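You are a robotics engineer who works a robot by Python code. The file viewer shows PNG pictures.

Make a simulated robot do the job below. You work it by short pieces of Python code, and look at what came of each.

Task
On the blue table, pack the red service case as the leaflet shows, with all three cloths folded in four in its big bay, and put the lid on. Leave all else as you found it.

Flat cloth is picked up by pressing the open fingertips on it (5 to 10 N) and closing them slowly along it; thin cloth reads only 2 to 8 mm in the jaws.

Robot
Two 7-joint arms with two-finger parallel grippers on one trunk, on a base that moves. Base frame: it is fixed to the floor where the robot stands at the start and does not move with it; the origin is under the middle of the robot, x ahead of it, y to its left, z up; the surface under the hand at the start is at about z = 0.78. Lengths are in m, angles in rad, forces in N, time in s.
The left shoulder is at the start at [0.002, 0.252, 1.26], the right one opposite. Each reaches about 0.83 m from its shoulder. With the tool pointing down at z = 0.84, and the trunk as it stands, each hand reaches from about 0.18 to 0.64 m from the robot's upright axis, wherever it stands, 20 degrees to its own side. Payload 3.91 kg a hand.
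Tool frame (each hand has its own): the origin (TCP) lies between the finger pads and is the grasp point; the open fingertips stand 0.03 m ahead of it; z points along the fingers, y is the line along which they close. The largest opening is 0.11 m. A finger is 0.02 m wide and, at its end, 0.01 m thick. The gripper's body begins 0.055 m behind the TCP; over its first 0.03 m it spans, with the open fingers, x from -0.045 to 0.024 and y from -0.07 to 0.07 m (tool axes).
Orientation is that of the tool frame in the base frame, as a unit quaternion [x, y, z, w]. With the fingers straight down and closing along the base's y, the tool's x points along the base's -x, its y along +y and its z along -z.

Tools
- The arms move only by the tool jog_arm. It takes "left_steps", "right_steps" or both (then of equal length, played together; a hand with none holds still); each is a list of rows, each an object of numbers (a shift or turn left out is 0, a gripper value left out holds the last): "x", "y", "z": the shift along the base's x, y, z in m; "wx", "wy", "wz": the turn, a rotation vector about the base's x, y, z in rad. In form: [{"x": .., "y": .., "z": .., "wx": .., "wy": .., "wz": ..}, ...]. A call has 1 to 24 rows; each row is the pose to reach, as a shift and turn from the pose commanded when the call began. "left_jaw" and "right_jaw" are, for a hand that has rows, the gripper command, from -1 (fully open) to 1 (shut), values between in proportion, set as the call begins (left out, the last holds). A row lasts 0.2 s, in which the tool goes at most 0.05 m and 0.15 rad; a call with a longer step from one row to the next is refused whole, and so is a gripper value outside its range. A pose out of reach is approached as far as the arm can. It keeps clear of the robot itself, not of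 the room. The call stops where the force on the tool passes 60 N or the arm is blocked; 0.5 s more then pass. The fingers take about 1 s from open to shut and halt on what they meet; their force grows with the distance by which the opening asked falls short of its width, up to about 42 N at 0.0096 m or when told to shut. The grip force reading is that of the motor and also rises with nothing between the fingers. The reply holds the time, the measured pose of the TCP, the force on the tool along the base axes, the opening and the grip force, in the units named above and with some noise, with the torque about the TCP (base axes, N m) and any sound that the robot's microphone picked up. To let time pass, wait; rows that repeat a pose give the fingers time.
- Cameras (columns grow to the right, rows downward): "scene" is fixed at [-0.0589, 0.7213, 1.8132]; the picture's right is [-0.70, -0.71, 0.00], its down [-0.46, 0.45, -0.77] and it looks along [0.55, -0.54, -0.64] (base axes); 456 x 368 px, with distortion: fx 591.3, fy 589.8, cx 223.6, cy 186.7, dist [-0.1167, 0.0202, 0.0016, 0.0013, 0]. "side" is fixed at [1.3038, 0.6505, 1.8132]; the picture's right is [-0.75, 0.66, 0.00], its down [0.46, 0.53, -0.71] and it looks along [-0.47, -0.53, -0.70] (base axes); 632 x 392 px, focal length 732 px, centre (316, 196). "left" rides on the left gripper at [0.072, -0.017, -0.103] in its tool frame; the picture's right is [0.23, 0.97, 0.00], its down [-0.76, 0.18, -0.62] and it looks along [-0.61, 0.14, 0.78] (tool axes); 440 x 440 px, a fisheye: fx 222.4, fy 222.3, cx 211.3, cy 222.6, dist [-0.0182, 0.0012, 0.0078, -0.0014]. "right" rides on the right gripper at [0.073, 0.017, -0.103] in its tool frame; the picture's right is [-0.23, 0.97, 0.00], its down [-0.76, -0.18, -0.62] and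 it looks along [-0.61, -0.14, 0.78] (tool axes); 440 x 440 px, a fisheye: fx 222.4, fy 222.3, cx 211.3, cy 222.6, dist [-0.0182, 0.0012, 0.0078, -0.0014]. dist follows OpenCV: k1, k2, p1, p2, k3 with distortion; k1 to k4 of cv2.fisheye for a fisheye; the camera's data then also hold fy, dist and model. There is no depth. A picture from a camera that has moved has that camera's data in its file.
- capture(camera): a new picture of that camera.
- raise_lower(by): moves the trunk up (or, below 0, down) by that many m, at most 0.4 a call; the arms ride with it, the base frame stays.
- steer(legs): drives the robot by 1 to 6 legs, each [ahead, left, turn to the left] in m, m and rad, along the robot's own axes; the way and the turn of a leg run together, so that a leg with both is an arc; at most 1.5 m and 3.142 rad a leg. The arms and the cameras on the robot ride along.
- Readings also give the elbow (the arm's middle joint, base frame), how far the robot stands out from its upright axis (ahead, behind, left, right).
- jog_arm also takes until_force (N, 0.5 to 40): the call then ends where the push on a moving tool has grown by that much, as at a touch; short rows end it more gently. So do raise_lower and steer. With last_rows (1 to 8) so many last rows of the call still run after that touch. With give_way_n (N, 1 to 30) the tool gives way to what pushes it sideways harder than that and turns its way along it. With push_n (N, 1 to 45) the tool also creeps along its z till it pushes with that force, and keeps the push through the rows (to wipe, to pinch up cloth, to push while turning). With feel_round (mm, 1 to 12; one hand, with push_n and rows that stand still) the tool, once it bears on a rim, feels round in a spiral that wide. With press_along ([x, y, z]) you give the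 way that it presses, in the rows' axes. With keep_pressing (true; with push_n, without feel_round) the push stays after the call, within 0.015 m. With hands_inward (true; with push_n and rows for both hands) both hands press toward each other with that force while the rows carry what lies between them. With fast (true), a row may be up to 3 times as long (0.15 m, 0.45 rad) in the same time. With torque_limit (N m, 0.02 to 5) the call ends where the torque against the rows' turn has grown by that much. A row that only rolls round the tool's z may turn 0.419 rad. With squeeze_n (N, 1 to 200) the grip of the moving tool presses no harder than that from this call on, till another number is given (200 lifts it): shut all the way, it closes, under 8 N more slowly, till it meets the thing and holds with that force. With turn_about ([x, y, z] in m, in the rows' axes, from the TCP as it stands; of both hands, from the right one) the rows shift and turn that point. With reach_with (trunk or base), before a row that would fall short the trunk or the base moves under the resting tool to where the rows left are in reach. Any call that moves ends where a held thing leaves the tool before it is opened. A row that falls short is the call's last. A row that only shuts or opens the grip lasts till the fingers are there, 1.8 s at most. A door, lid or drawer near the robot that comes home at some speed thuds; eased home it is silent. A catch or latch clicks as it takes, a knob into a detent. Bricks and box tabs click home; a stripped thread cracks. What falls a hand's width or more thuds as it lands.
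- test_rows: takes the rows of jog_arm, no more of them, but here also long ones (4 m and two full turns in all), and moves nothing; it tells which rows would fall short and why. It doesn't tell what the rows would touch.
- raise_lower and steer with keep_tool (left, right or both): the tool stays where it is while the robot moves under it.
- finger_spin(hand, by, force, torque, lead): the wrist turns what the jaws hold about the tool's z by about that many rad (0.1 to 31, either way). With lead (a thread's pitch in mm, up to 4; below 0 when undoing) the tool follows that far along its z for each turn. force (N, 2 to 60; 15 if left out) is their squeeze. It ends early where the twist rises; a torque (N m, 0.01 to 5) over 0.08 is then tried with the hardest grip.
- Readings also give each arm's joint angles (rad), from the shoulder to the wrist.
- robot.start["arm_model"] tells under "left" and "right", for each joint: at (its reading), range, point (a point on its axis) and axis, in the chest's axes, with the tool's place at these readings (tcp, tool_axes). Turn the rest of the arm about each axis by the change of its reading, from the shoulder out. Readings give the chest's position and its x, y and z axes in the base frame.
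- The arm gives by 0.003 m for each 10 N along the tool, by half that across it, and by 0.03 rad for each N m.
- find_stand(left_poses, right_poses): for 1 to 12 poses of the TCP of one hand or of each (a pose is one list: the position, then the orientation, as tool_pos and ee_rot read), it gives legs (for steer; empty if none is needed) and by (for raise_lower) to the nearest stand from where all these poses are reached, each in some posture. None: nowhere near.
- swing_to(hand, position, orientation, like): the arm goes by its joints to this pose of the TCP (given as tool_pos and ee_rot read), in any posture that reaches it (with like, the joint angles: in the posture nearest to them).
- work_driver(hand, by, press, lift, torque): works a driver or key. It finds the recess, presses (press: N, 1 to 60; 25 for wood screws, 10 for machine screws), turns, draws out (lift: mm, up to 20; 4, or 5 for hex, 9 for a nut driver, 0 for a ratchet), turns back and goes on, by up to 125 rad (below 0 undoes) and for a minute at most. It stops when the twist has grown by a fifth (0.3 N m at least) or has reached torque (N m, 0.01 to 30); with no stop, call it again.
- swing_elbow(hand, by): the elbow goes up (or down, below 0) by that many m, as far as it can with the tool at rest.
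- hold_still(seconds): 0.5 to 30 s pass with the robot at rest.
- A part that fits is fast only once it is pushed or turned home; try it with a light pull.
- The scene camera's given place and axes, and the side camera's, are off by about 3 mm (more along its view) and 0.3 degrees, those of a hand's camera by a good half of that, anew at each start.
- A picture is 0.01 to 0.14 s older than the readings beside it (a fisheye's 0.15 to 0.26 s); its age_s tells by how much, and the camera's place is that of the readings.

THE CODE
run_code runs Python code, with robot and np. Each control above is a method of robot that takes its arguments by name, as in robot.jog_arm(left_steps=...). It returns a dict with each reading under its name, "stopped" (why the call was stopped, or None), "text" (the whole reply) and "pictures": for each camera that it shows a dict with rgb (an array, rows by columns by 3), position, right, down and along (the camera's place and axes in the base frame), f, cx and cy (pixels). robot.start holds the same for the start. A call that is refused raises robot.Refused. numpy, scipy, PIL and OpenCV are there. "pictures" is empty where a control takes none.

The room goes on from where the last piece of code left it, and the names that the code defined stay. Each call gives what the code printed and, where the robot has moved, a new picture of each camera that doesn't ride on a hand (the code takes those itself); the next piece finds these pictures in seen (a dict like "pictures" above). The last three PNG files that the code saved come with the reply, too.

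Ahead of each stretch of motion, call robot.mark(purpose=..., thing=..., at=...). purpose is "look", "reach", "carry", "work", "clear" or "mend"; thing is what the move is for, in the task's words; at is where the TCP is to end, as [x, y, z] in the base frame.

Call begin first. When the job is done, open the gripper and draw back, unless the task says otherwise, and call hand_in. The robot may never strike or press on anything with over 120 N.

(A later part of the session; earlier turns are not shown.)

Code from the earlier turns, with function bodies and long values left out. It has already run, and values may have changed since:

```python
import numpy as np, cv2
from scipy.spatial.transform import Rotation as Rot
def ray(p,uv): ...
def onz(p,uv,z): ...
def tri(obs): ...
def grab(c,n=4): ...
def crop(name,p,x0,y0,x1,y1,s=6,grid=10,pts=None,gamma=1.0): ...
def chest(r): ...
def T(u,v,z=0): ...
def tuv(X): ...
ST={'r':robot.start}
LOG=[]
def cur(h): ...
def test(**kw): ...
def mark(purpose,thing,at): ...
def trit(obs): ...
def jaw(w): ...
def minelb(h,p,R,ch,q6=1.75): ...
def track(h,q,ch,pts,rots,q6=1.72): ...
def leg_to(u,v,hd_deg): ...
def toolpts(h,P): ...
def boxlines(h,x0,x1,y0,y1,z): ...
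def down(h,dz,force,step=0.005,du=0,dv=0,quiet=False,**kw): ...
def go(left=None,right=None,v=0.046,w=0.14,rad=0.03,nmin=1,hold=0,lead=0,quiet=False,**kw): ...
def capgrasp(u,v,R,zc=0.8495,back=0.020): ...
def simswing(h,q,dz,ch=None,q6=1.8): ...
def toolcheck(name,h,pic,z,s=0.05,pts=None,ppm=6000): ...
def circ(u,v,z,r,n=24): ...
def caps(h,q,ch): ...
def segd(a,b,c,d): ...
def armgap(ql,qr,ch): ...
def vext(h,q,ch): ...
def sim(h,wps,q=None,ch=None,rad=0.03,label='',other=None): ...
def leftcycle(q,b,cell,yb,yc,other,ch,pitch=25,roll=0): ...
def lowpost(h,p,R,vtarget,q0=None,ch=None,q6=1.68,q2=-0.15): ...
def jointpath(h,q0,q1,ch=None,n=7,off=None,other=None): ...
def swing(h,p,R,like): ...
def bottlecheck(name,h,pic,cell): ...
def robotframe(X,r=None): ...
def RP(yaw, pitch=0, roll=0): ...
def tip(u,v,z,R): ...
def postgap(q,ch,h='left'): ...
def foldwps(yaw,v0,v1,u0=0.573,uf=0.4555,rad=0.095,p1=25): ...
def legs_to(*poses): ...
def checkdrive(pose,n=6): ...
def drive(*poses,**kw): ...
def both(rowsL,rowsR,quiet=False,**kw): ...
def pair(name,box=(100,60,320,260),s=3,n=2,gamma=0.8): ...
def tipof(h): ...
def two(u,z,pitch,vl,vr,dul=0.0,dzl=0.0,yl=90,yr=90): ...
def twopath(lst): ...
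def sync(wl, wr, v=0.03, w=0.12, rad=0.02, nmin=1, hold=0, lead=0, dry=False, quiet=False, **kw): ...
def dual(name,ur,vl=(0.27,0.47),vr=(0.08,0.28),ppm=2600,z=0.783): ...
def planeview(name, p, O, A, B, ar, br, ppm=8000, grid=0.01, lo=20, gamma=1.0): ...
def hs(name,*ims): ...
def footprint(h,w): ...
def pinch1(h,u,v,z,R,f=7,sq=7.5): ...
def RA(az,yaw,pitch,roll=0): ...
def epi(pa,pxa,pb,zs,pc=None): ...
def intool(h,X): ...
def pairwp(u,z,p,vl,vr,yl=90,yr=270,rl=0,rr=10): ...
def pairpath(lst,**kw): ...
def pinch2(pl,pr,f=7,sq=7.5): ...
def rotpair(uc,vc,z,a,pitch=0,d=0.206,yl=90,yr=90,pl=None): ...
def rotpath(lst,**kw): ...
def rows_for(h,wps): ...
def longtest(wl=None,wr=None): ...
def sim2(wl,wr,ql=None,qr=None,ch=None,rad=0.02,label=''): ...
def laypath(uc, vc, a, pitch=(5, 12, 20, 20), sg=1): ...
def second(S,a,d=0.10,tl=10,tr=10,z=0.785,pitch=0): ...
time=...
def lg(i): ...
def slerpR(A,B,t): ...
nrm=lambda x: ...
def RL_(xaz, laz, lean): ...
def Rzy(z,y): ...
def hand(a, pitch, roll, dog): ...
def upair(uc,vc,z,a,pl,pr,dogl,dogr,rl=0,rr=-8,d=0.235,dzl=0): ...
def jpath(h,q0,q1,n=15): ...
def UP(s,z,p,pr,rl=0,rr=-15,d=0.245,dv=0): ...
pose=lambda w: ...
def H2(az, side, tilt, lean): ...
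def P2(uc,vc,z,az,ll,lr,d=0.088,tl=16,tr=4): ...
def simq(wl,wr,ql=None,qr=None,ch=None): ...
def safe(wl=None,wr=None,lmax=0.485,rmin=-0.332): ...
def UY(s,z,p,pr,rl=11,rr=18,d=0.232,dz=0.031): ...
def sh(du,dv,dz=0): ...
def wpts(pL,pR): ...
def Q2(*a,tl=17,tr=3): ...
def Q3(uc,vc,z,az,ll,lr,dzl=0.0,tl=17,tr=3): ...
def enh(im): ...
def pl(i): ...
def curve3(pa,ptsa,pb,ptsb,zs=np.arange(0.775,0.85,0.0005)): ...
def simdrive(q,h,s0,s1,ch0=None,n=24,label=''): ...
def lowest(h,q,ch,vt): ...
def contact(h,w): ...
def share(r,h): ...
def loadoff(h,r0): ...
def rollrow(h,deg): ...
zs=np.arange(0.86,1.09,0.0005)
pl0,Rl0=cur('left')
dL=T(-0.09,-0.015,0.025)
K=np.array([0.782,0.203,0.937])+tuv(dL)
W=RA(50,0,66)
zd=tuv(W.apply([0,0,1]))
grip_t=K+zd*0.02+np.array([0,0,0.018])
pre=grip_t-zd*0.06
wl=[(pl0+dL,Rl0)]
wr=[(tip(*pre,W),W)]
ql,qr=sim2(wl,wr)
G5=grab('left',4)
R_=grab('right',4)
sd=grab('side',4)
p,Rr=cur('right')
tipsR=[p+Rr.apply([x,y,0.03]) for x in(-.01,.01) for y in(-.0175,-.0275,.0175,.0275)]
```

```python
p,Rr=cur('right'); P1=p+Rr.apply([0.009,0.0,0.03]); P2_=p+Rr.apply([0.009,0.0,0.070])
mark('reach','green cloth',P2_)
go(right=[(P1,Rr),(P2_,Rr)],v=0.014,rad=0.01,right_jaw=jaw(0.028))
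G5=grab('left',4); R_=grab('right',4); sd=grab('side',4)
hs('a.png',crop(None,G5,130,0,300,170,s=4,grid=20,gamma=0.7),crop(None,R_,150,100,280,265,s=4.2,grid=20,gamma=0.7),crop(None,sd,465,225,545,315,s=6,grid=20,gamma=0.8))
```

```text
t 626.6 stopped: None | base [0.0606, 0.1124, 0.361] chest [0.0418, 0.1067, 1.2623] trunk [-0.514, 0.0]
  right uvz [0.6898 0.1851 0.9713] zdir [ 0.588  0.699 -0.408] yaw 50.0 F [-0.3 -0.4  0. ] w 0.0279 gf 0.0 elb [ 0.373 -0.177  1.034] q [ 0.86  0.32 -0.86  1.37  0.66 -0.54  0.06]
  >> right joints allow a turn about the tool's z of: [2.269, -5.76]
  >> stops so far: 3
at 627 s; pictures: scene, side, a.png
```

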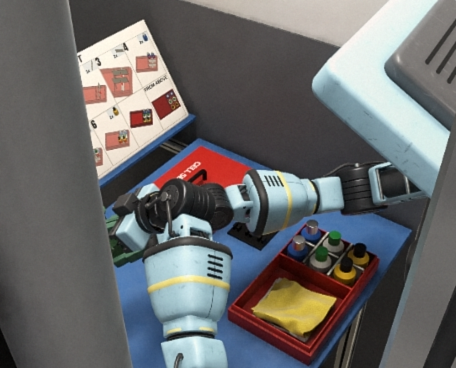

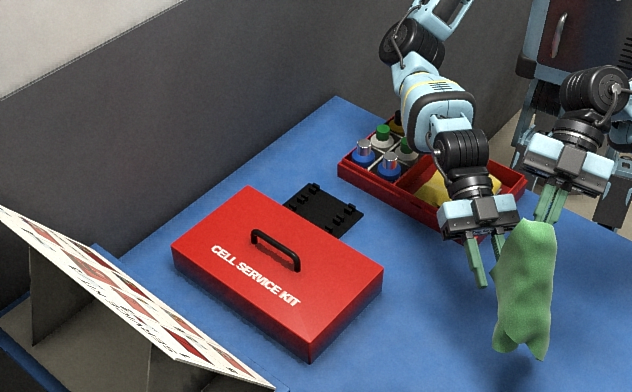

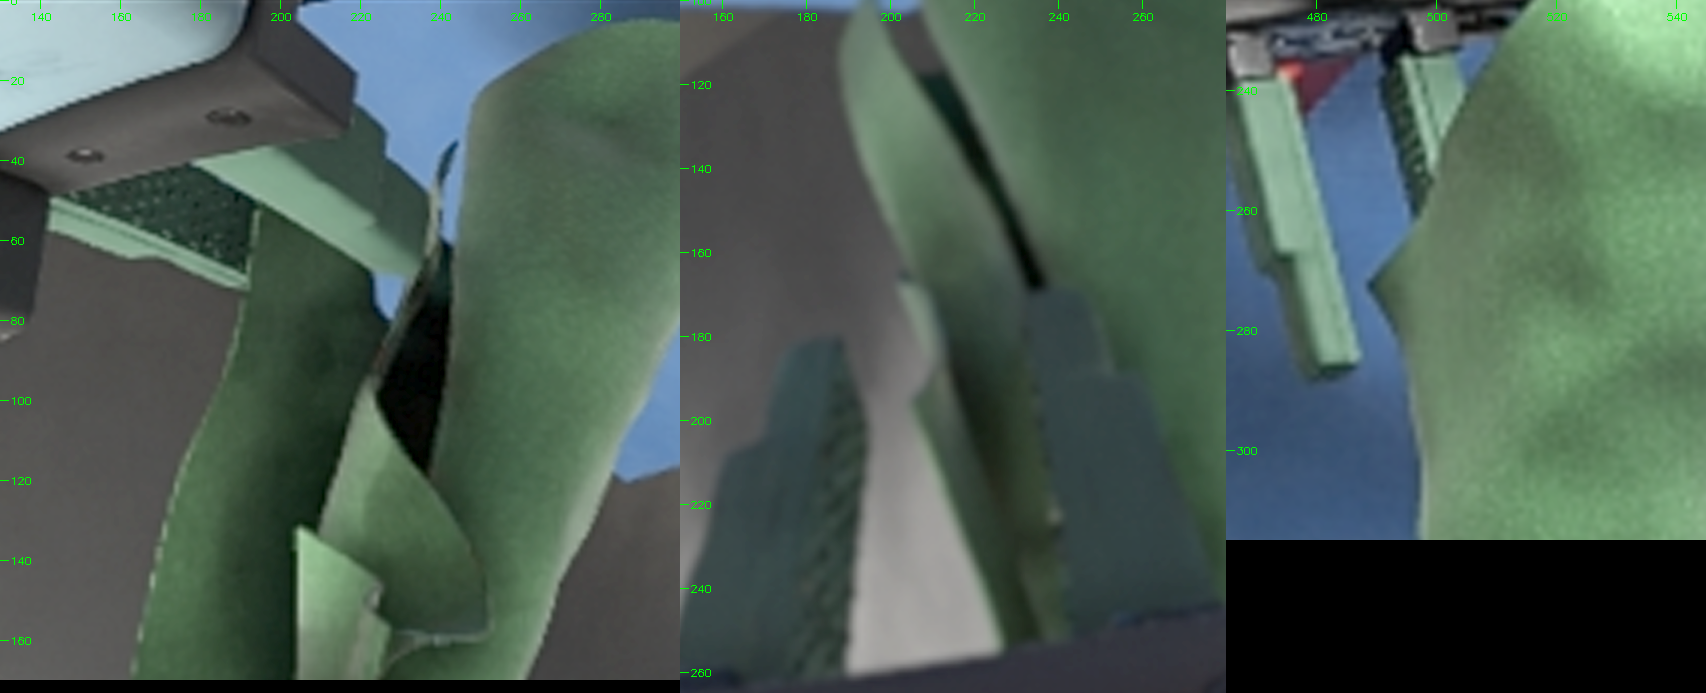

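```python
both(None,[{},{}],right_jaw=1.0,squeeze_n=18)
R_=grab('right',4); G5=grab('left',4)
hs('a.png',crop(None,G5,130,0,300,170,s=4,grid=20,gamma=0.7),crop(None,R_,150,100,280,265,s=4.2,grid=20,gamma=0.7))
RPRES=Rot.from_quat(LOG[187]['right_ee_rot']); PPRES=np.array(LOG[187]['right_tool_pos'])
pl0,Rl0=cur('left'); pr0,Rr0=cur('right')
for yaw in(180,0):
    LW=RA(-60,yaw,70); 
    if yaw==180: L1=RA(5,45,55); L2=RA(-20,105,62)
    else: L1=RA(0,5,57); L2=RA(-30,0,64)
    wl=[(tip(0.62,0.26,1.07,L1),L1),(tip(0.55,0.29,1.02,L2),L2),(tip(0.50,0.265,0.975,LW),LW)]
    R1=slerpR(Rr0,RPRES,0.15); R2=slerpR(Rr0,RPRES,0.55)
    wr=[(tip(0.705,0.19,0.99,R1),R1),(tip(0.68,0.15,1.09,R2),R2),(PPRES+T(0.01,0,0),RPRES)]
    print(yaw); ql,qr=sim2(wl,wr); simq(wl,wr)
```

```text
t 628.8 stopped: None | base [0.0606, 0.1124, 0.361] chest [0.0418, 0.1067, 1.2623] trunk [-0.514, 0.0]
  right uvz [0.6897 0.1852 0.9713] zdir [ 0.588  0.699 -0.408] yaw 50.0 F [-0.4 -0.3  0.1] w 0.0019 gf 16.8 elb [ 0.373 -0.177  1.034] q [ 0.86  0.32 -0.86  1.37  0.66 -0.54  0.06]
  >> right joints allow a turn about the tool's z of: [2.269, -5.76]
  >> stops so far: 3
180
 gap 0.035 (5, 3, 0.16)
    left elb v[0.387,0.431] end [0.114 0.387 0.94 ] err 0.0000 mg j4 0.43 q [ 0.32  0.06  0.    1.84  1.17 -1.45  2.12] post 0.035
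    right elb v[-0.213,-0.178] end [ 0.461 -0.182  1.263] err 0.0000 mg j6 0.33 q [ 1.67  0.41 -1.28  1.69  0.96 -1.67 -0.79] 
L [ 0.86  0.14 -0.76  1.86  0.02 -1.53  1.48] [0.26 0.43 1.03] 0.000 | R [ 0.99  0.4  -0.94  1.46  0.74 -0.73 -0.05] [ 0.4  -0.2   1.07] 0.000 gap 0.043
L [ 0.37  0.2  -0.34  2.11  0.38 -1.18  1.81] [0.12 0.43 0.95] 0.000 | R [ 1.35  0.48 -1.1   1.63  0.9  -1.25 -0.38] [ 0.44 -0.21  1.17] 0.000 gap 0.141
L [ 0.32  0.08 -0.01  1.84  1.18 -1.43  2.13] [0.11 0.39 0.94] 0.000 | R [ 1.68  0.41 -1.28  1.69  0.96 -1.67 -0.79] [ 0.46 -0.18  1.26] 0.000 gap 0.219
0
 gap 0.036 (5, 3, 0.16)
    left elb v[0.409,0.634] end [0.152 0.622 1.113] err 0.0002 mg j4 0.46 q [ 0.97  0.89 -1.28  1.84  2.06 -0.37 -1.08] post -0.051
    right elb v[-0.213,-0.178] end [ 0.461 -0.182  1.263] err 0.0000 mg j6 0.33 q [ 1.67  0.41 -1.28  1.69  0.96 -1.67 -0.79] 
L [ 1.    0.33 -0.96  1.89  0.19 -1.41  0.96] [0.26 0.49 1.07] 0.000 | R [ 0.99  0.4  -0.94  1.46  0.74 -0.73 -0.05] [ 0.4  -0.2   1.07] 0.000 gap 0.043
L [ 0.87  0.8  -1.03  2.06  0.56 -0.68  0.54] [0.16 0.6  1.09] 0.000 | R [ 1.35  0.48 -1.1   1.63  0.9  -1.25 -0.38] [ 0.44 -0.21  1.17] 0.000 gap 0.142
L [ 1.    0.9  -1.32  1.84  2.11 -0.35 -1.11] [0.16 0.62 1.12] 0.000 | R [ 1.68  0.41 -1.28  1.69  0.96 -1.67 -0.79] [ 0.46 -0.18  1.26] 0.000 gap 0.219
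at 629 s; pictures: scene, side, a.png
```

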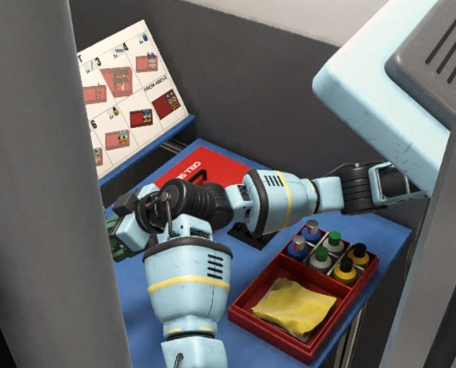

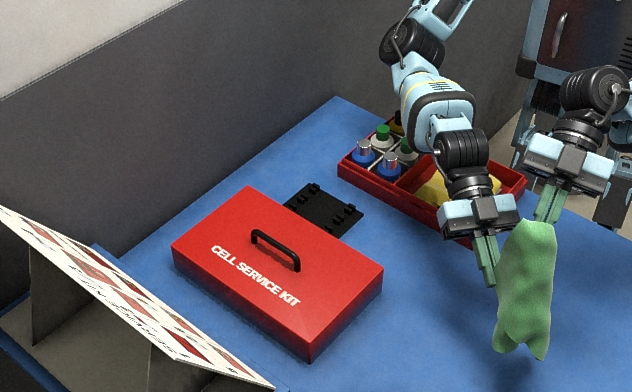

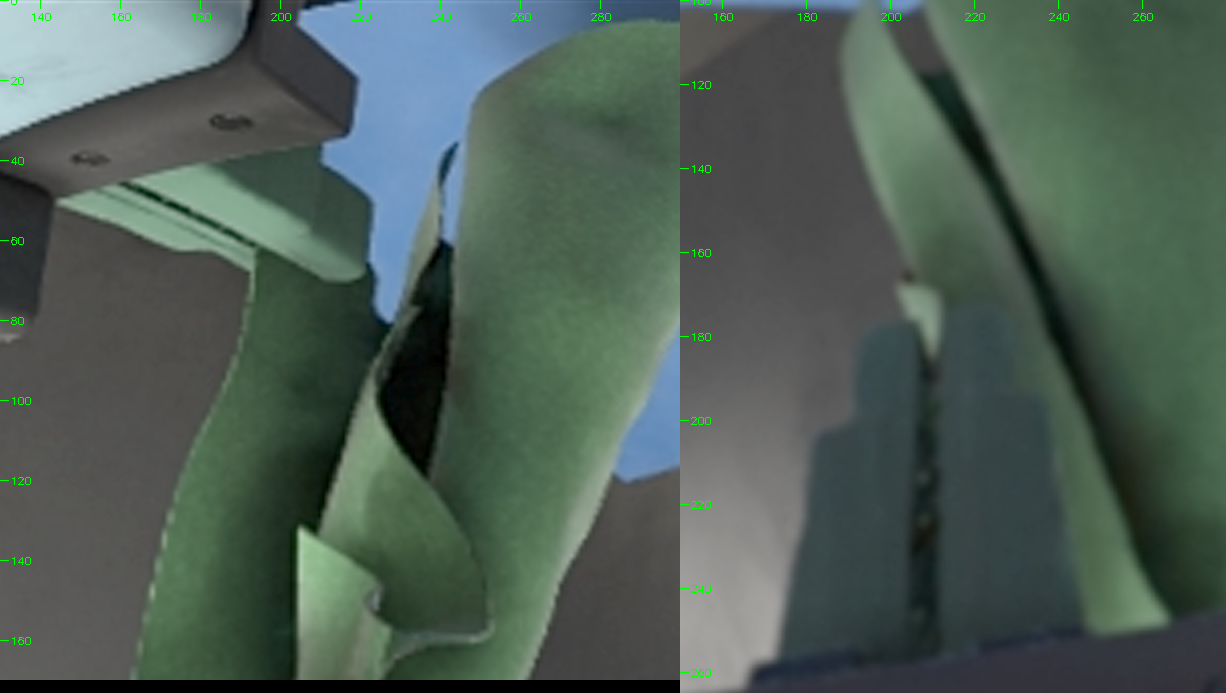

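```python
LW=RA(-58,180,70); L1=RA(8,40,55); L2=RA(-15,105,62)
wl=[(tip(0.625,0.255,1.075,L1),L1),(tip(0.57,0.275,1.02,L2),L2),(tip(0.515,0.26,0.975,LW),LW)]
sim2(wl,wr)
if safe(wl,wr,lmax=0.44):
    mark('clear','green cloth',wl[0][0])
    both([{}],None,left_jaw=jaw(0.032),quiet=True)
    r=sync(wl[:1],wr[:1],v=0.025,w=0.145)
G5=grab('left',1); sd=grab('side',1)
hs('a.png',cv2.resize(G5['rgb'],None,fx=1.7,fy=1.7,interpolation=cv2.INTER_CUBIC),crop(None,sd,420,170,610,392,s=3.4,grid=20,gamma=0.8))
```

```text
gap 0.035 (5, 3, 0.22)
    left elb v[0.374,0.420] end [0.123 0.374 0.941] err 0.0000 mg j2 0.41 q [ 0.34  0.01  0.01  1.82  1.11 -1.44  2.12] post 0.057
    right elb v[-0.213,-0.178] end [ 0.461 -0.182  1.263] err 0.0000 mg j6 0.33 q [ 1.67  0.41 -1.28  1.69  0.96 -1.67 -0.79] 
guard L elbow 0.420 ext 0.485 post 0.057 q6 1.54 q7 2.12
guard R elbow -0.213 q6 1.67 q7 0.78
5 rows every row is in reach
t 631.2 stopped: None | base [0.0606, 0.1124, 0.361] chest [0.0417, 0.1066, 1.2623] trunk [-0.514, 0.0]
  left uvz [0.6003 0.2521 1.0929] zdir [ 0.811  0.118 -0.574] yaw 33.9 F [ 0.4 -0.4  0.5] w 0.0322 gf 0.1 elb [0.266 0.419 1.038] q [ 0.9   0.12 -0.8   1.82 -0.01 -1.57  1.46]
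  right uvz [0.6887 0.1706 1.0058] zdir [ 0.542  0.66  -0.52 ] yaw 57.0 F [ 0.1 -0.3 -0.1] w 0.0019 gf 17.2 elb [ 0.398 -0.197  1.069] q [ 0.99  0.4  -0.94  1.45  0.75 -0.73 -0.06]
  >> left joints allow a turn about the tool's z of: [5.934, -1.222]
  >> right joints allow a turn about the tool's z of: [2.967, -5.411]
  >> stops so far: 3
at 631 s; pictures: scene, side, a.png
```

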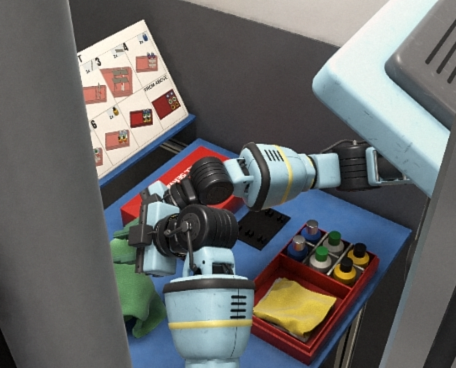

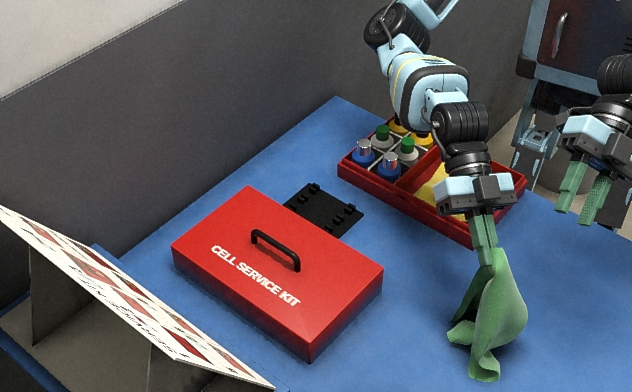

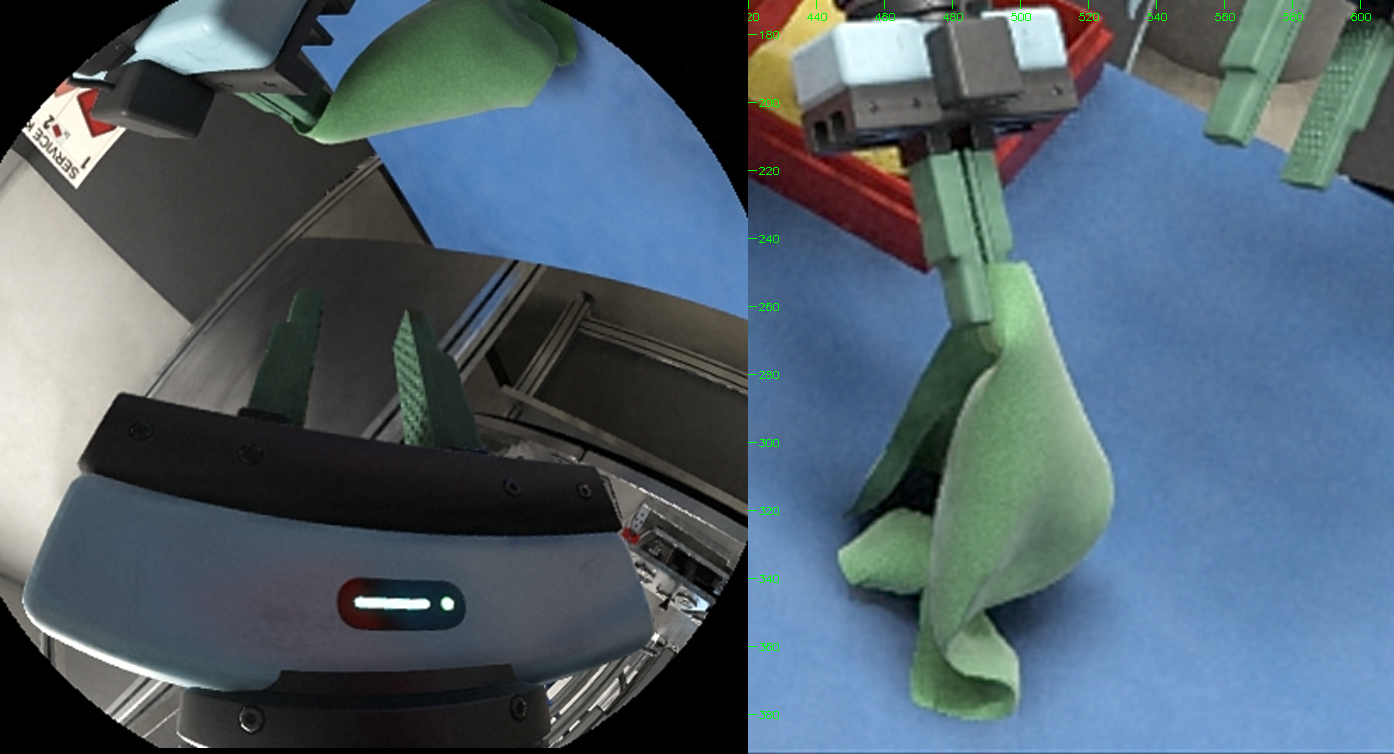

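```python
if safe(wl[1:],wr[1:],lmax=0.44):
    mark('carry','green cloth',wr[-1][0]); r=sync(wl[1:],wr[1:],v=0.03,w=0.145)
time.sleep(2.0)
G5=grab('left',4); R_=grab('right',4); sd=grab('side',4); sc=grab('scene',4)
hs('a.png',cv2.resize(G5['rgb'],None,fx=1.8,fy=1.8,interpolation=cv2.INTER_CUBIC),cv2.resize(R_['rgb'],None,fx=1.8,fy=1.8,interpolation=cv2.INTER_CUBIC))
hs('b.png',crop(None,sd,440,80,600,330,s=3.2,grid=20,gamma=0.8),crop(None,sc,100,150,260,350,s=4,grid=20,gamma=0.8))
```

```text
guard L elbow 0.420 ext 0.491 post 0.056 q6 1.57 q7 2.12
guard R elbow -0.213 q6 1.67 q7 0.78
17 rows every row is in reach
t 635.3 stopped: None | base [0.0606, 0.1125, 0.361] chest [0.0416, 0.1067, 1.2624] trunk [-0.514, 0.0]
  left uvz [0.4998 0.284  0.9847] zdir [ 0.498 -0.798 -0.34 ] yaw 122.0 F [ 0.3 -0.5  0.5] w 0.0322 gf 0.2 elb [0.123 0.373 0.941] q [ 0.33  0.01  0.01  1.81  1.11 -1.44  2.12]
  right uvz [0.628  0.1227 1.196 ] zdir [ 0.594  0.073 -0.801] yaw 128.8 F [-0.3 -0.5 -0.3] w 0.0019 gf 17.2 elb [ 0.461 -0.183  1.264] q [ 1.68  0.41 -1.29  1.69  0.96 -1.67 -0.79]
  >> left joints allow a turn about the tool's z of: [5.236, -0.873]
  >> right joints allow a turn about the tool's z of: [4.189, -2.269]
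  >> stops so far: 3
at 638 s; pictures: scene, side, a.png, b.png
```

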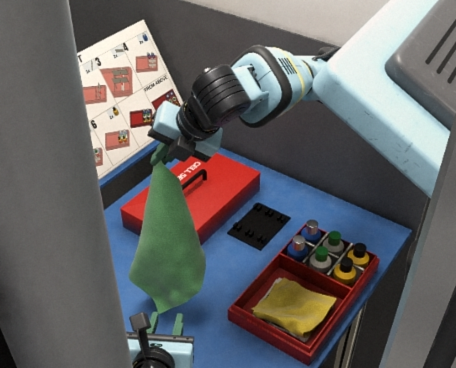

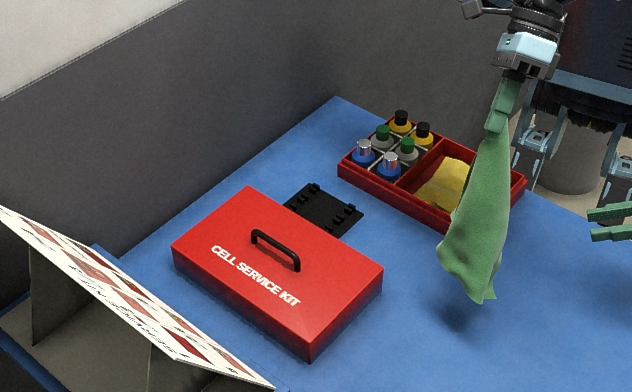

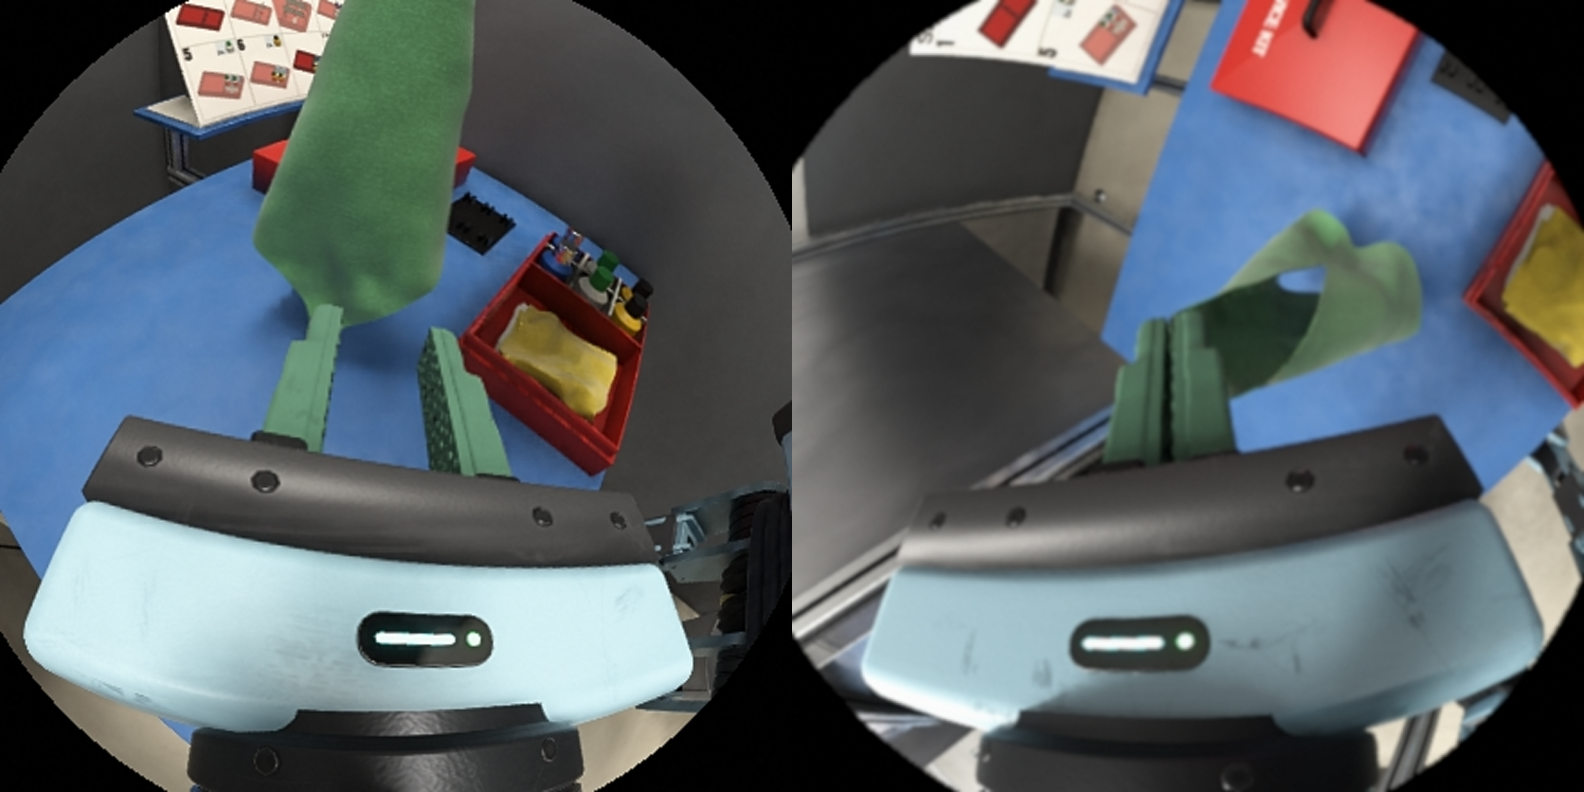

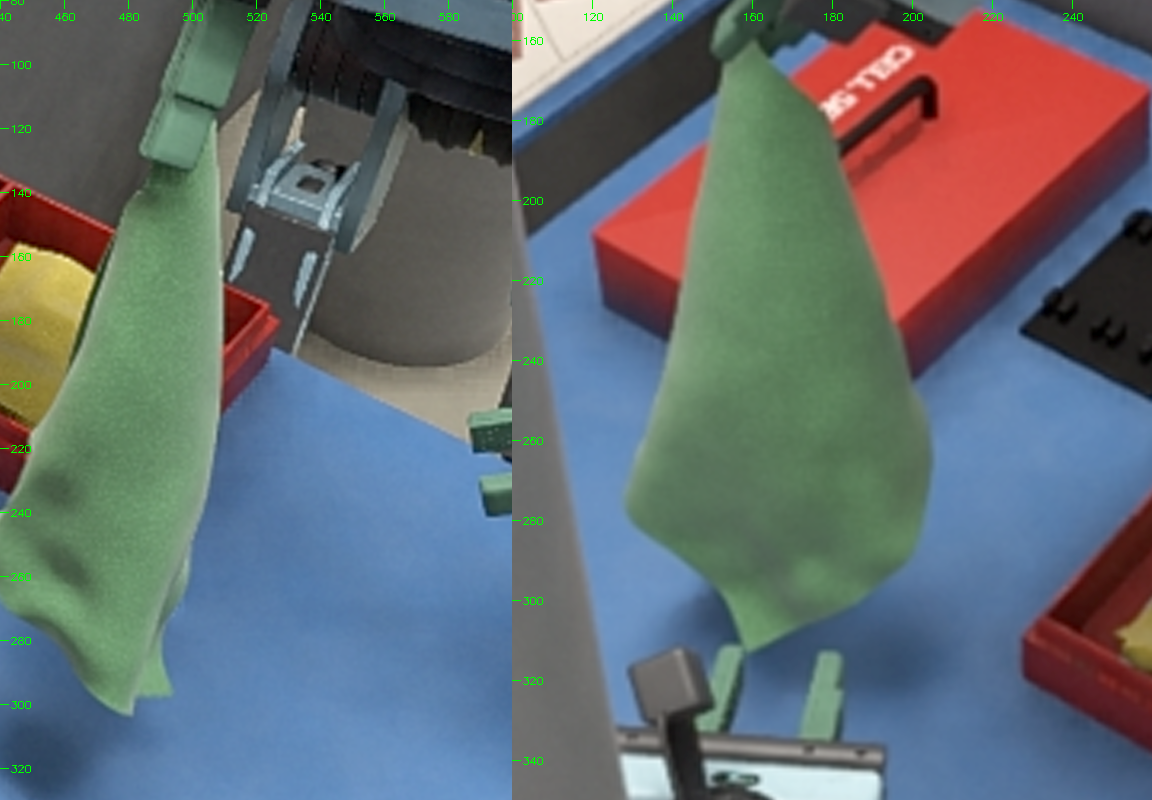

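```python
G5=grab('left',8); R_=grab('right',8); sd=grab('side',8); sc=grab('scene',8)
hs('a.png',crop(None,R_,200,100,360,235,s=5.5,grid=10,gamma=0.8),crop(None,sd,425,130,520,310,s=4.6,grid=10,gamma=0.9))
hs('b.png',crop(None,sc,120,150,215,320,s=4.6,grid=10,gamma=0.9),crop(None,G5,130,0,280,195,s=4,grid=10,gamma=0.9))
```

```text
at 639 s; pictures: a.png, b.png
```

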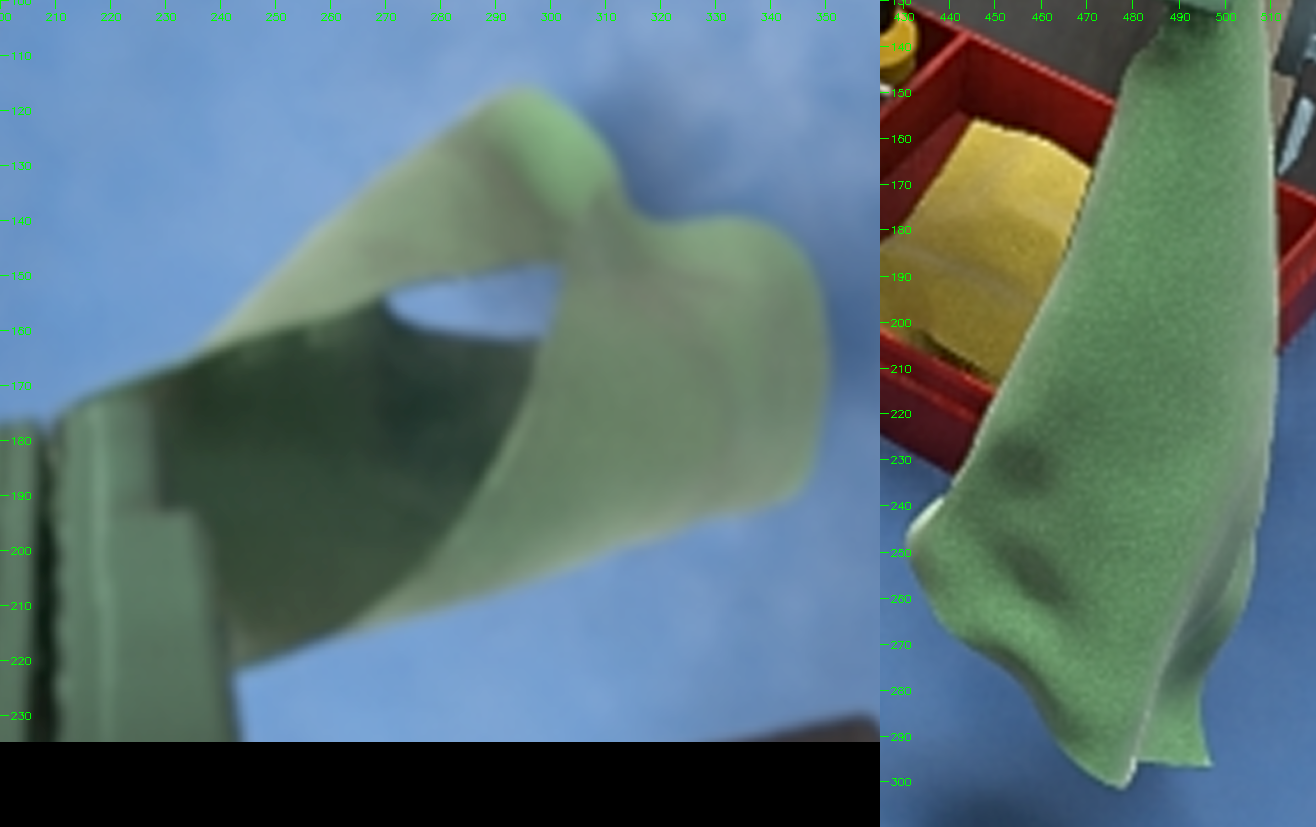

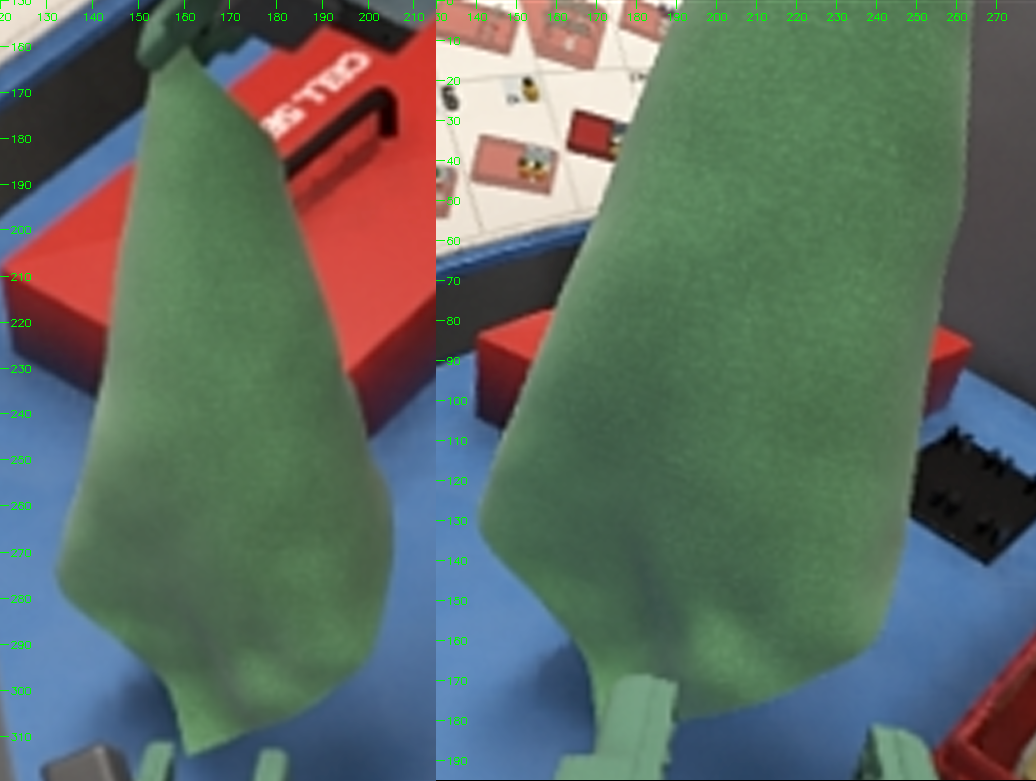

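```python
tp=tipof('right'); print('tips',tp)
def rel(X): 
    X=np.array(X); d=X-tp; return '%s az %.0f r %.3f dist %.3f'%(np.round(X,3),np.degrees(np.arctan2(d[1],d[0]))%360,np.hypot(d[0],d[1]),np.linalg.norm(d))
print('D',rel(trit([(sd,(496.5,296.5)),(sc,(161,314))])[0]))
print('bulge',rel(trit([(sd,(431,247)),(R_,(295,116))])[0]))
print('lobe',rel(trit([(sd,(478,301)),(sc,(132,277))])[0]),rel(trit([(sd,(478,301)),(G5,(141,132))])[0]))
print('near lobe',rel(trit([(sc,(205,268)),(R_,(349,160))])[0]))
print('kink',rel(trit([(sc,(179,181)),(R_,(262,214))])[0]))
for z in(0.90,0.92,0.94): print('C1',rel(tuv(onz(R_,[(310,133)],z)[0])),'cross',rel(tuv(onz(R_,[(302,147)],z+0.02)[0])))
for px in((262,214),(275,205),(287,190),(295,173),(299,160),(302,147)):
    print(px,[rel(tuv(onz(R_,[px],z)[0])) for z in(1.10,1.05,1.0)])
```

```text
tips [0.6458 0.1249 1.172 ]
D [0.616 0.185 0.834] az 116 r 0.067 dist 0.345
bulge [0.676 0.083 0.932] az 306 r 0.051 dist 0.246
lobe [0.692 0.183 0.896] az 52 r 0.074 dist 0.286 [0.684 0.181 0.885] az 56 r 0.068 dist 0.295
near lobe [0.567 0.093 0.931] az 202 r 0.085 dist 0.256
kink [0.602 0.122 1.162] az 183 r 0.044 dist 0.045
C1 [0.646 0.099 0.9  ] az 271 r 0.026 dist 0.273 cross [0.644 0.124 0.92 ] az 199 r 0.002 dist 0.252
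C1 [0.644 0.096 0.92 ] az 265 r 0.029 dist 0.254 cross [0.641 0.12  0.94 ] az 225 r 0.007 dist 0.232
C1 [0.641 0.093 0.94 ] az 261 r 0.032 dist 0.234 cross [0.638 0.116 0.96 ] az 229 r 0.012 dist 0.212
(262, 214) ['[0.617 0.165 1.1  ] az 126 r 0.050 dist 0.087', '[0.624 0.197 1.05 ] az 107 r 0.075 dist 0.143', '[0.632 0.229 1.   ] az 98 r 0.105 dist 0.201']
(275, 205) ['[0.611 0.148 1.1  ] az 147 r 0.042 dist 0.083', '[0.616 0.175 1.05 ] az 120 r 0.058 dist 0.135', '[0.622 0.202 1.   ] az 107 r 0.081 dist 0.190']
(287, 190) ['[0.609 0.128 1.1  ] az 176 r 0.037 dist 0.081', '[0.614 0.149 1.05 ] az 142 r 0.040 dist 0.128', '[0.619 0.171 1.   ] az 120 r 0.053 dist 0.180']
(295, 173) ['[0.611 0.109 1.1  ] az 204 r 0.038 dist 0.082', '[0.616 0.126 1.05 ] az 177 r 0.029 dist 0.125', '[0.622 0.143 1.   ] az 142 r 0.030 dist 0.175']
(299, 160) ['[0.614 0.097 1.1  ] az 221 r 0.042 dist 0.084', '[0.62  0.111 1.05 ] az 209 r 0.029 dist 0.125', '[0.627 0.125 1.   ] az 181 r 0.019 dist 0.173']
(302, 147) ['[0.617 0.086 1.1  ] az 234 r 0.049 dist 0.087', '[0.624 0.096 1.05 ] az 233 r 0.036 dist 0.127', '[0.632 0.107 1.   ] az 232 r 0.023 dist 0.173']
at 639 s; pictures: none, as the robot has not moved
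```

```python
pr0,Rr0=cur('right')
RP2=RA(35,215,55); Rm=slerpR(Rr0,RP2,0.5)
wr=[(tip(0.64,0.127,1.175,Rm),Rm),(tip(0.635,0.13,1.18,RP2),RP2)]
sim('right',wr); 
if safe(None,wr) and test(right=wr,w=0.145):
    mark('work','green cloth',wr[-1][0]); go(right=wr,w=0.145)
time.sleep(2.0)
G5=grab('left',4); R_=grab('right',4); sd=grab('side',4); sc=grab('scene',4)
hs('a.png',cv2.resize(G5['rgb'],None,fx=1.8,fy=1.8,interpolation=cv2.INTER_CUBIC),cv2.resize(R_['rgb'],None,fx=1.8,fy=1.8,interpolation=cv2.INTER_CUBIC))
hs('b.png',crop(None,sd,420,80,580,330,s=3.2,grid=20,gamma=0.8),crop(None,sc,100,140,260,340,s=4,grid=20,gamma=0.8))
```

```text
right elb v[-0.276,-0.183] u[0.43,0.46] zmin 1.26 end [ 0.43  -0.276  1.317] err 0.0000 mg j6 0.34 gap 0.202 vext[-0.341,0.194] q [ 1.92  0.7  -1.7   1.99  0.88 -0.98 -2.59]
guard R elbow -0.276 q6 1.67 q7 2.57
16 rows: every row is in reach
t 642.4 stopped: None | base [0.0606, 0.1124, 0.361] chest [0.0415, 0.1067, 1.2625] trunk [-0.514, 0.0]
  right uvz [0.6145 0.1159 1.1971] zdir [ 0.667  0.469 -0.578] yaw -123.0 F [-0.2 -0.2 -0.2] w 0.0019 gf 17.4 elb [ 0.43  -0.277  1.318] q [ 1.92  0.7  -1.7   1.99  0.89 -0.98 -2.59]
  >> right joints allow a turn about the tool's z of: [6.283, -1.222]
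  >> stops so far: 3
at 645 s; pictures: scene, side, a.png, b.png
```

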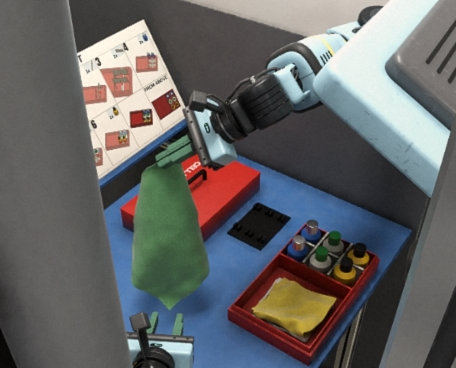

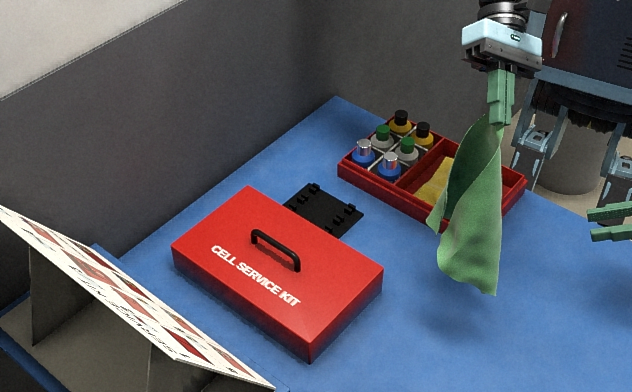

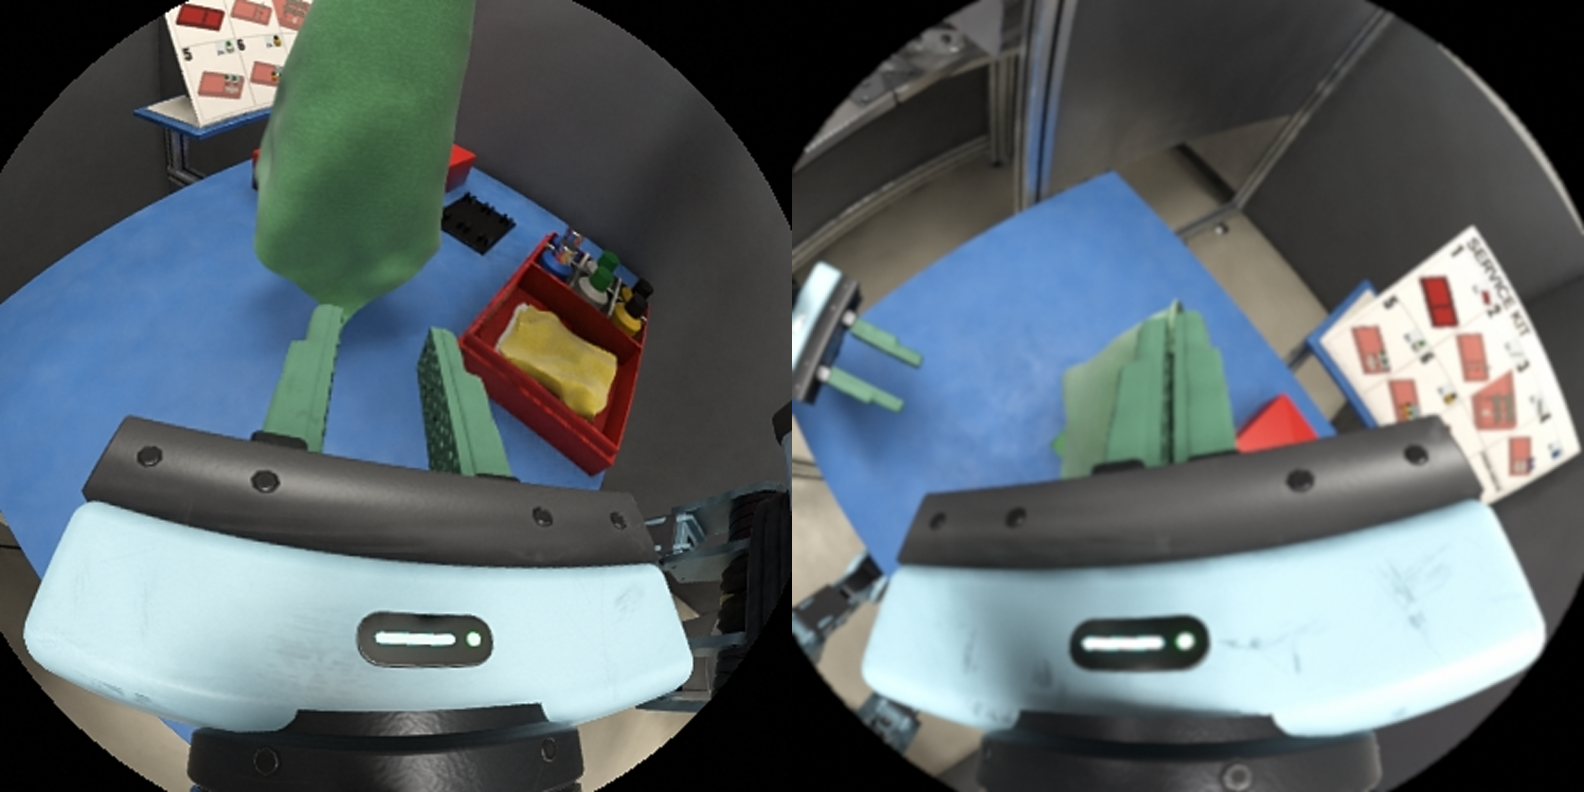

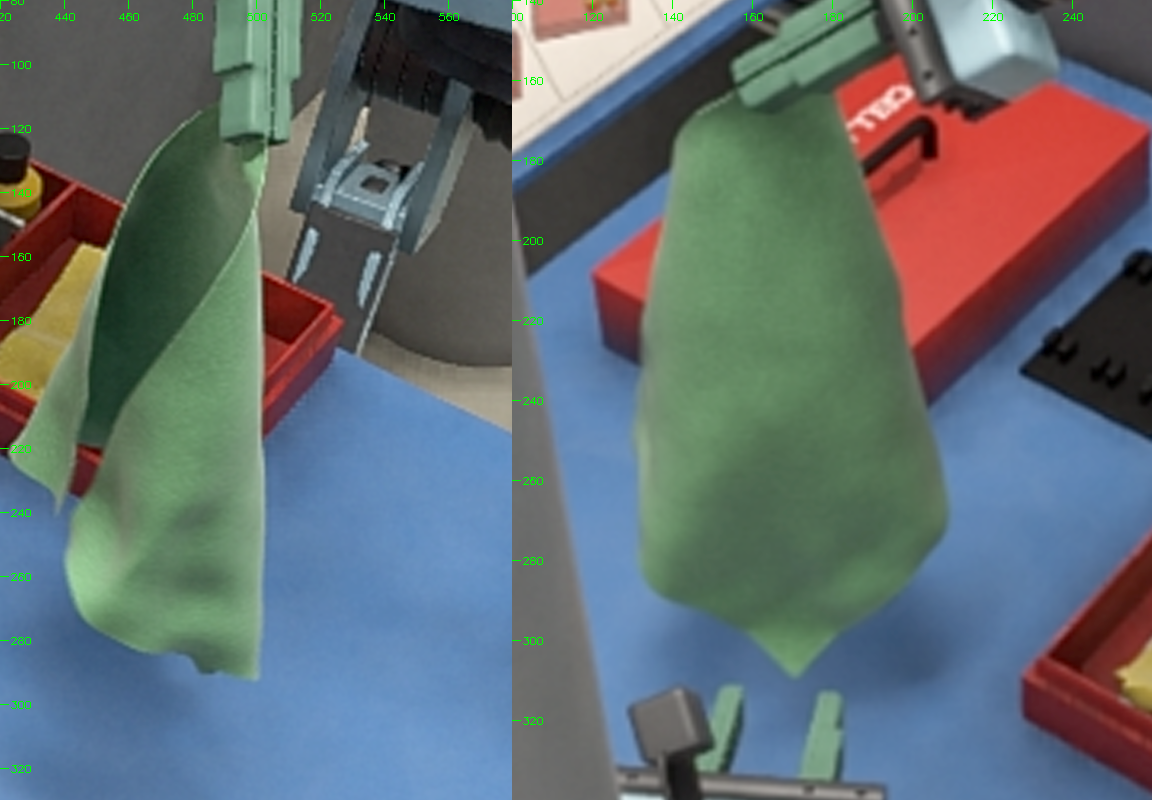

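```python
sd=grab('side',8); sc=grab('scene',6); G5=grab('left',6)
hs('a.png',crop(None,sd,415,100,515,300,s=4.4,grid=10,gamma=0.8))
tp=tipof('right'); print(tp)
def atdist(p,px,d):
    o=tuv(p['position']); r=tuv(ray(p,[px])[0]); b=(tp-o)@r; h=np.linalg.norm(o+r*b-tp)
    if h>d: return 'min dist %.3f'%h+rel(o+r*b)
    return rel(o+r*(b+np.sqrt(d*d-h*h)))
for nm,px,d in(('C1',(437,241),0.255),('C1 lobe',(423,221),0.255),('Z lobe',(440,252),0.255),('Z in',(449,232),0.255)): print(nm,atdist(sd,px,d))
print('D',rel(trit([(sc,(171,309)),(sd,(484,290))])[0]))
print('near lobe',rel(trit([(sc,(208.5,268)),(G5,(245,133))])[0]))
print('far lobe',rel(trit([(sc,(133,286)),(sd,(500,292))])[0]))
qr0=np.array(ST['r']['right_joint angles']); ch=chest(ST['r'])
for X in(190,170,150,130):
  for xu,yu in((25,20),(15,15),(10,25)):
    lv=xu*np.array([np.cos(np.radians(X)),np.sin(np.radians(X))])+yu*np.array([np.cos(np.radians(X-90)),np.sin(np.radians(X-90))])
    Rg=RL_(X,np.degrees(np.arctan2(lv[1],lv[0])),np.linalg.norm(lv))
    Ra=RL_(0,30,35); Rb=RL_(-90,60,20)
    wr=[(tip(0.61,0.13,1.17,Ra),Ra),(tip(0.57,0.14,1.16,Rb),Rb),(tip(0.53,0.15,1.15,Rg),Rg)]
    sim('right',wr,label='X%d %d %d'%(X,xu,yu))
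```

```text
[0.6345 0.13   1.1798]
C1 [0.657 0.083 0.93 ] az 296 r 0.052 dist 0.255
C1 lobe [0.642 0.045 0.939] az 275 r 0.085 dist 0.255
Z lobe [0.674 0.1   0.93 ] az 322 r 0.049 dist 0.255
Z in [0.627 0.087 0.928] az 260 r 0.044 dist 0.255
D [0.612 0.159 0.827] az 127 r 0.037 dist 0.355
near lobe [0.573 0.069 0.901] az 225 r 0.087 dist 0.292
far lobe [0.665 0.205 0.908] az 68 r 0.081 dist 0.283
X190 25 20 right elb v[-0.276,-0.154] u[0.43,0.46] zmin 1.27 end [ 0.462 -0.155  1.27 ] err 0.0000 mg j6 0.24 gap 0.149 vext[-0.341,0.206] q [ 1.7   0.33 -1.33  1.2   2.06 -1.76  1.02]
X190 15 15 right elb v[-0.276,-0.162] u[0.43,0.46] zmin 1.28 end [ 0.462 -0.162  1.276] err 0.0000 mg j6 0.27 gap 0.149 vext[-0.341,0.211] q [ 1.71  0.35 -1.31  1.35  1.9  -1.73  1.11]
X190 10 25 right elb v[-0.276,-0.190] u[0.43,0.46] zmin 1.26 end [ 0.457 -0.203  1.259] err 0.0000 mg j6 0.38 gap 0.150 vext[-0.341,0.191] q [ 1.66  0.47 -1.26  1.51  1.88 -1.56  1.11]
X170 25 20 right elb v[-0.276,-0.181] u[0.43,0.46] zmin 1.26 end [ 0.459 -0.196  1.257] err 0.0000 mg j6 0.33 gap 0.149 vext[-0.341,0.196] q [ 1.65  0.45 -1.27  1.41  1.99 -1.58  1.4 ]
X170 15 15 right elb v[-0.276,-0.182] u[0.43,0.46] zmin 1.27 end [ 0.46  -0.188  1.269] err 0.0000 mg j6 0.34 gap 0.149 vext[-0.341,0.202] q [ 1.69  0.42 -1.29  1.49  1.84 -1.62  1.49]
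X170 10 25 right elb v[-0.276,-0.197] u[0.43,0.46] zmin 1.25 end [ 0.453 -0.225  1.254] err 0.0000 mg j6 0.41 gap 0.150 vext[-0.341,0.187] q [ 1.64  0.54 -1.24  1.68  1.75 -1.45  1.53]
X150 25 20 right elb v[-0.276,-0.189] u[0.43,0.46] zmin 1.25 end [ 0.452 -0.229  1.25 ] err 0.0000 mg j6 0.37 gap 0.150 vext[-0.341,0.189] q [ 1.63  0.55 -1.25  1.61  1.87 -1.42  1.8 ]
X150 15 15 right elb v[-0.276,-0.191] u[0.43,0.46] zmin 1.26 end [ 0.457 -0.207  1.264] err 0.0000 mg j6 0.38 gap 0.149 vext[-0.341,0.198] q [ 1.68  0.48 -1.26  1.63  1.74 -1.54  1.9 ]
X150 10 25 right elb v[-0.276,-0.202] u[0.43,0.46] zmin 1.25 end [ 0.45  -0.235  1.251] err 0.0000 mg j7 0.41 gap 0.150 vext[-0.341,0.186] q [ 1.63  0.57 -1.23  1.81  1.58 -1.41  1.97]
X130 25 20 right elb v[-0.276,-0.197] u[0.43,0.46] zmin 1.25 end [ 0.446 -0.249  1.246] err 0.0000 mg j6 0.41 gap 0.150 vext[-0.341,0.186] q [ 1.61  0.61 -1.23  1.79  1.69 -1.32  2.25]
X130 15 15 right elb v[-0.276,-0.197] u[0.43,0.46] zmin 1.26 end [ 0.455 -0.215  1.26 ] err 0.0000 mg j6 0.41 gap 0.149 vext[-0.341,0.195] q [ 1.66  0.51 -1.25  1.74  1.61 -1.51  2.31]
X130 10 25 right elb v[-0.276,-0.206] u[0.43,0.46] zmin 1.25 end [ 0.452 -0.229  1.247] err 0.0000 mg j7 0.41 gap 0.149 vext[-0.341,0.186] q [ 1.61  0.55 -1.21  1.91  1.4  -1.47  2.41]
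at 646 s; pictures: a.png
```

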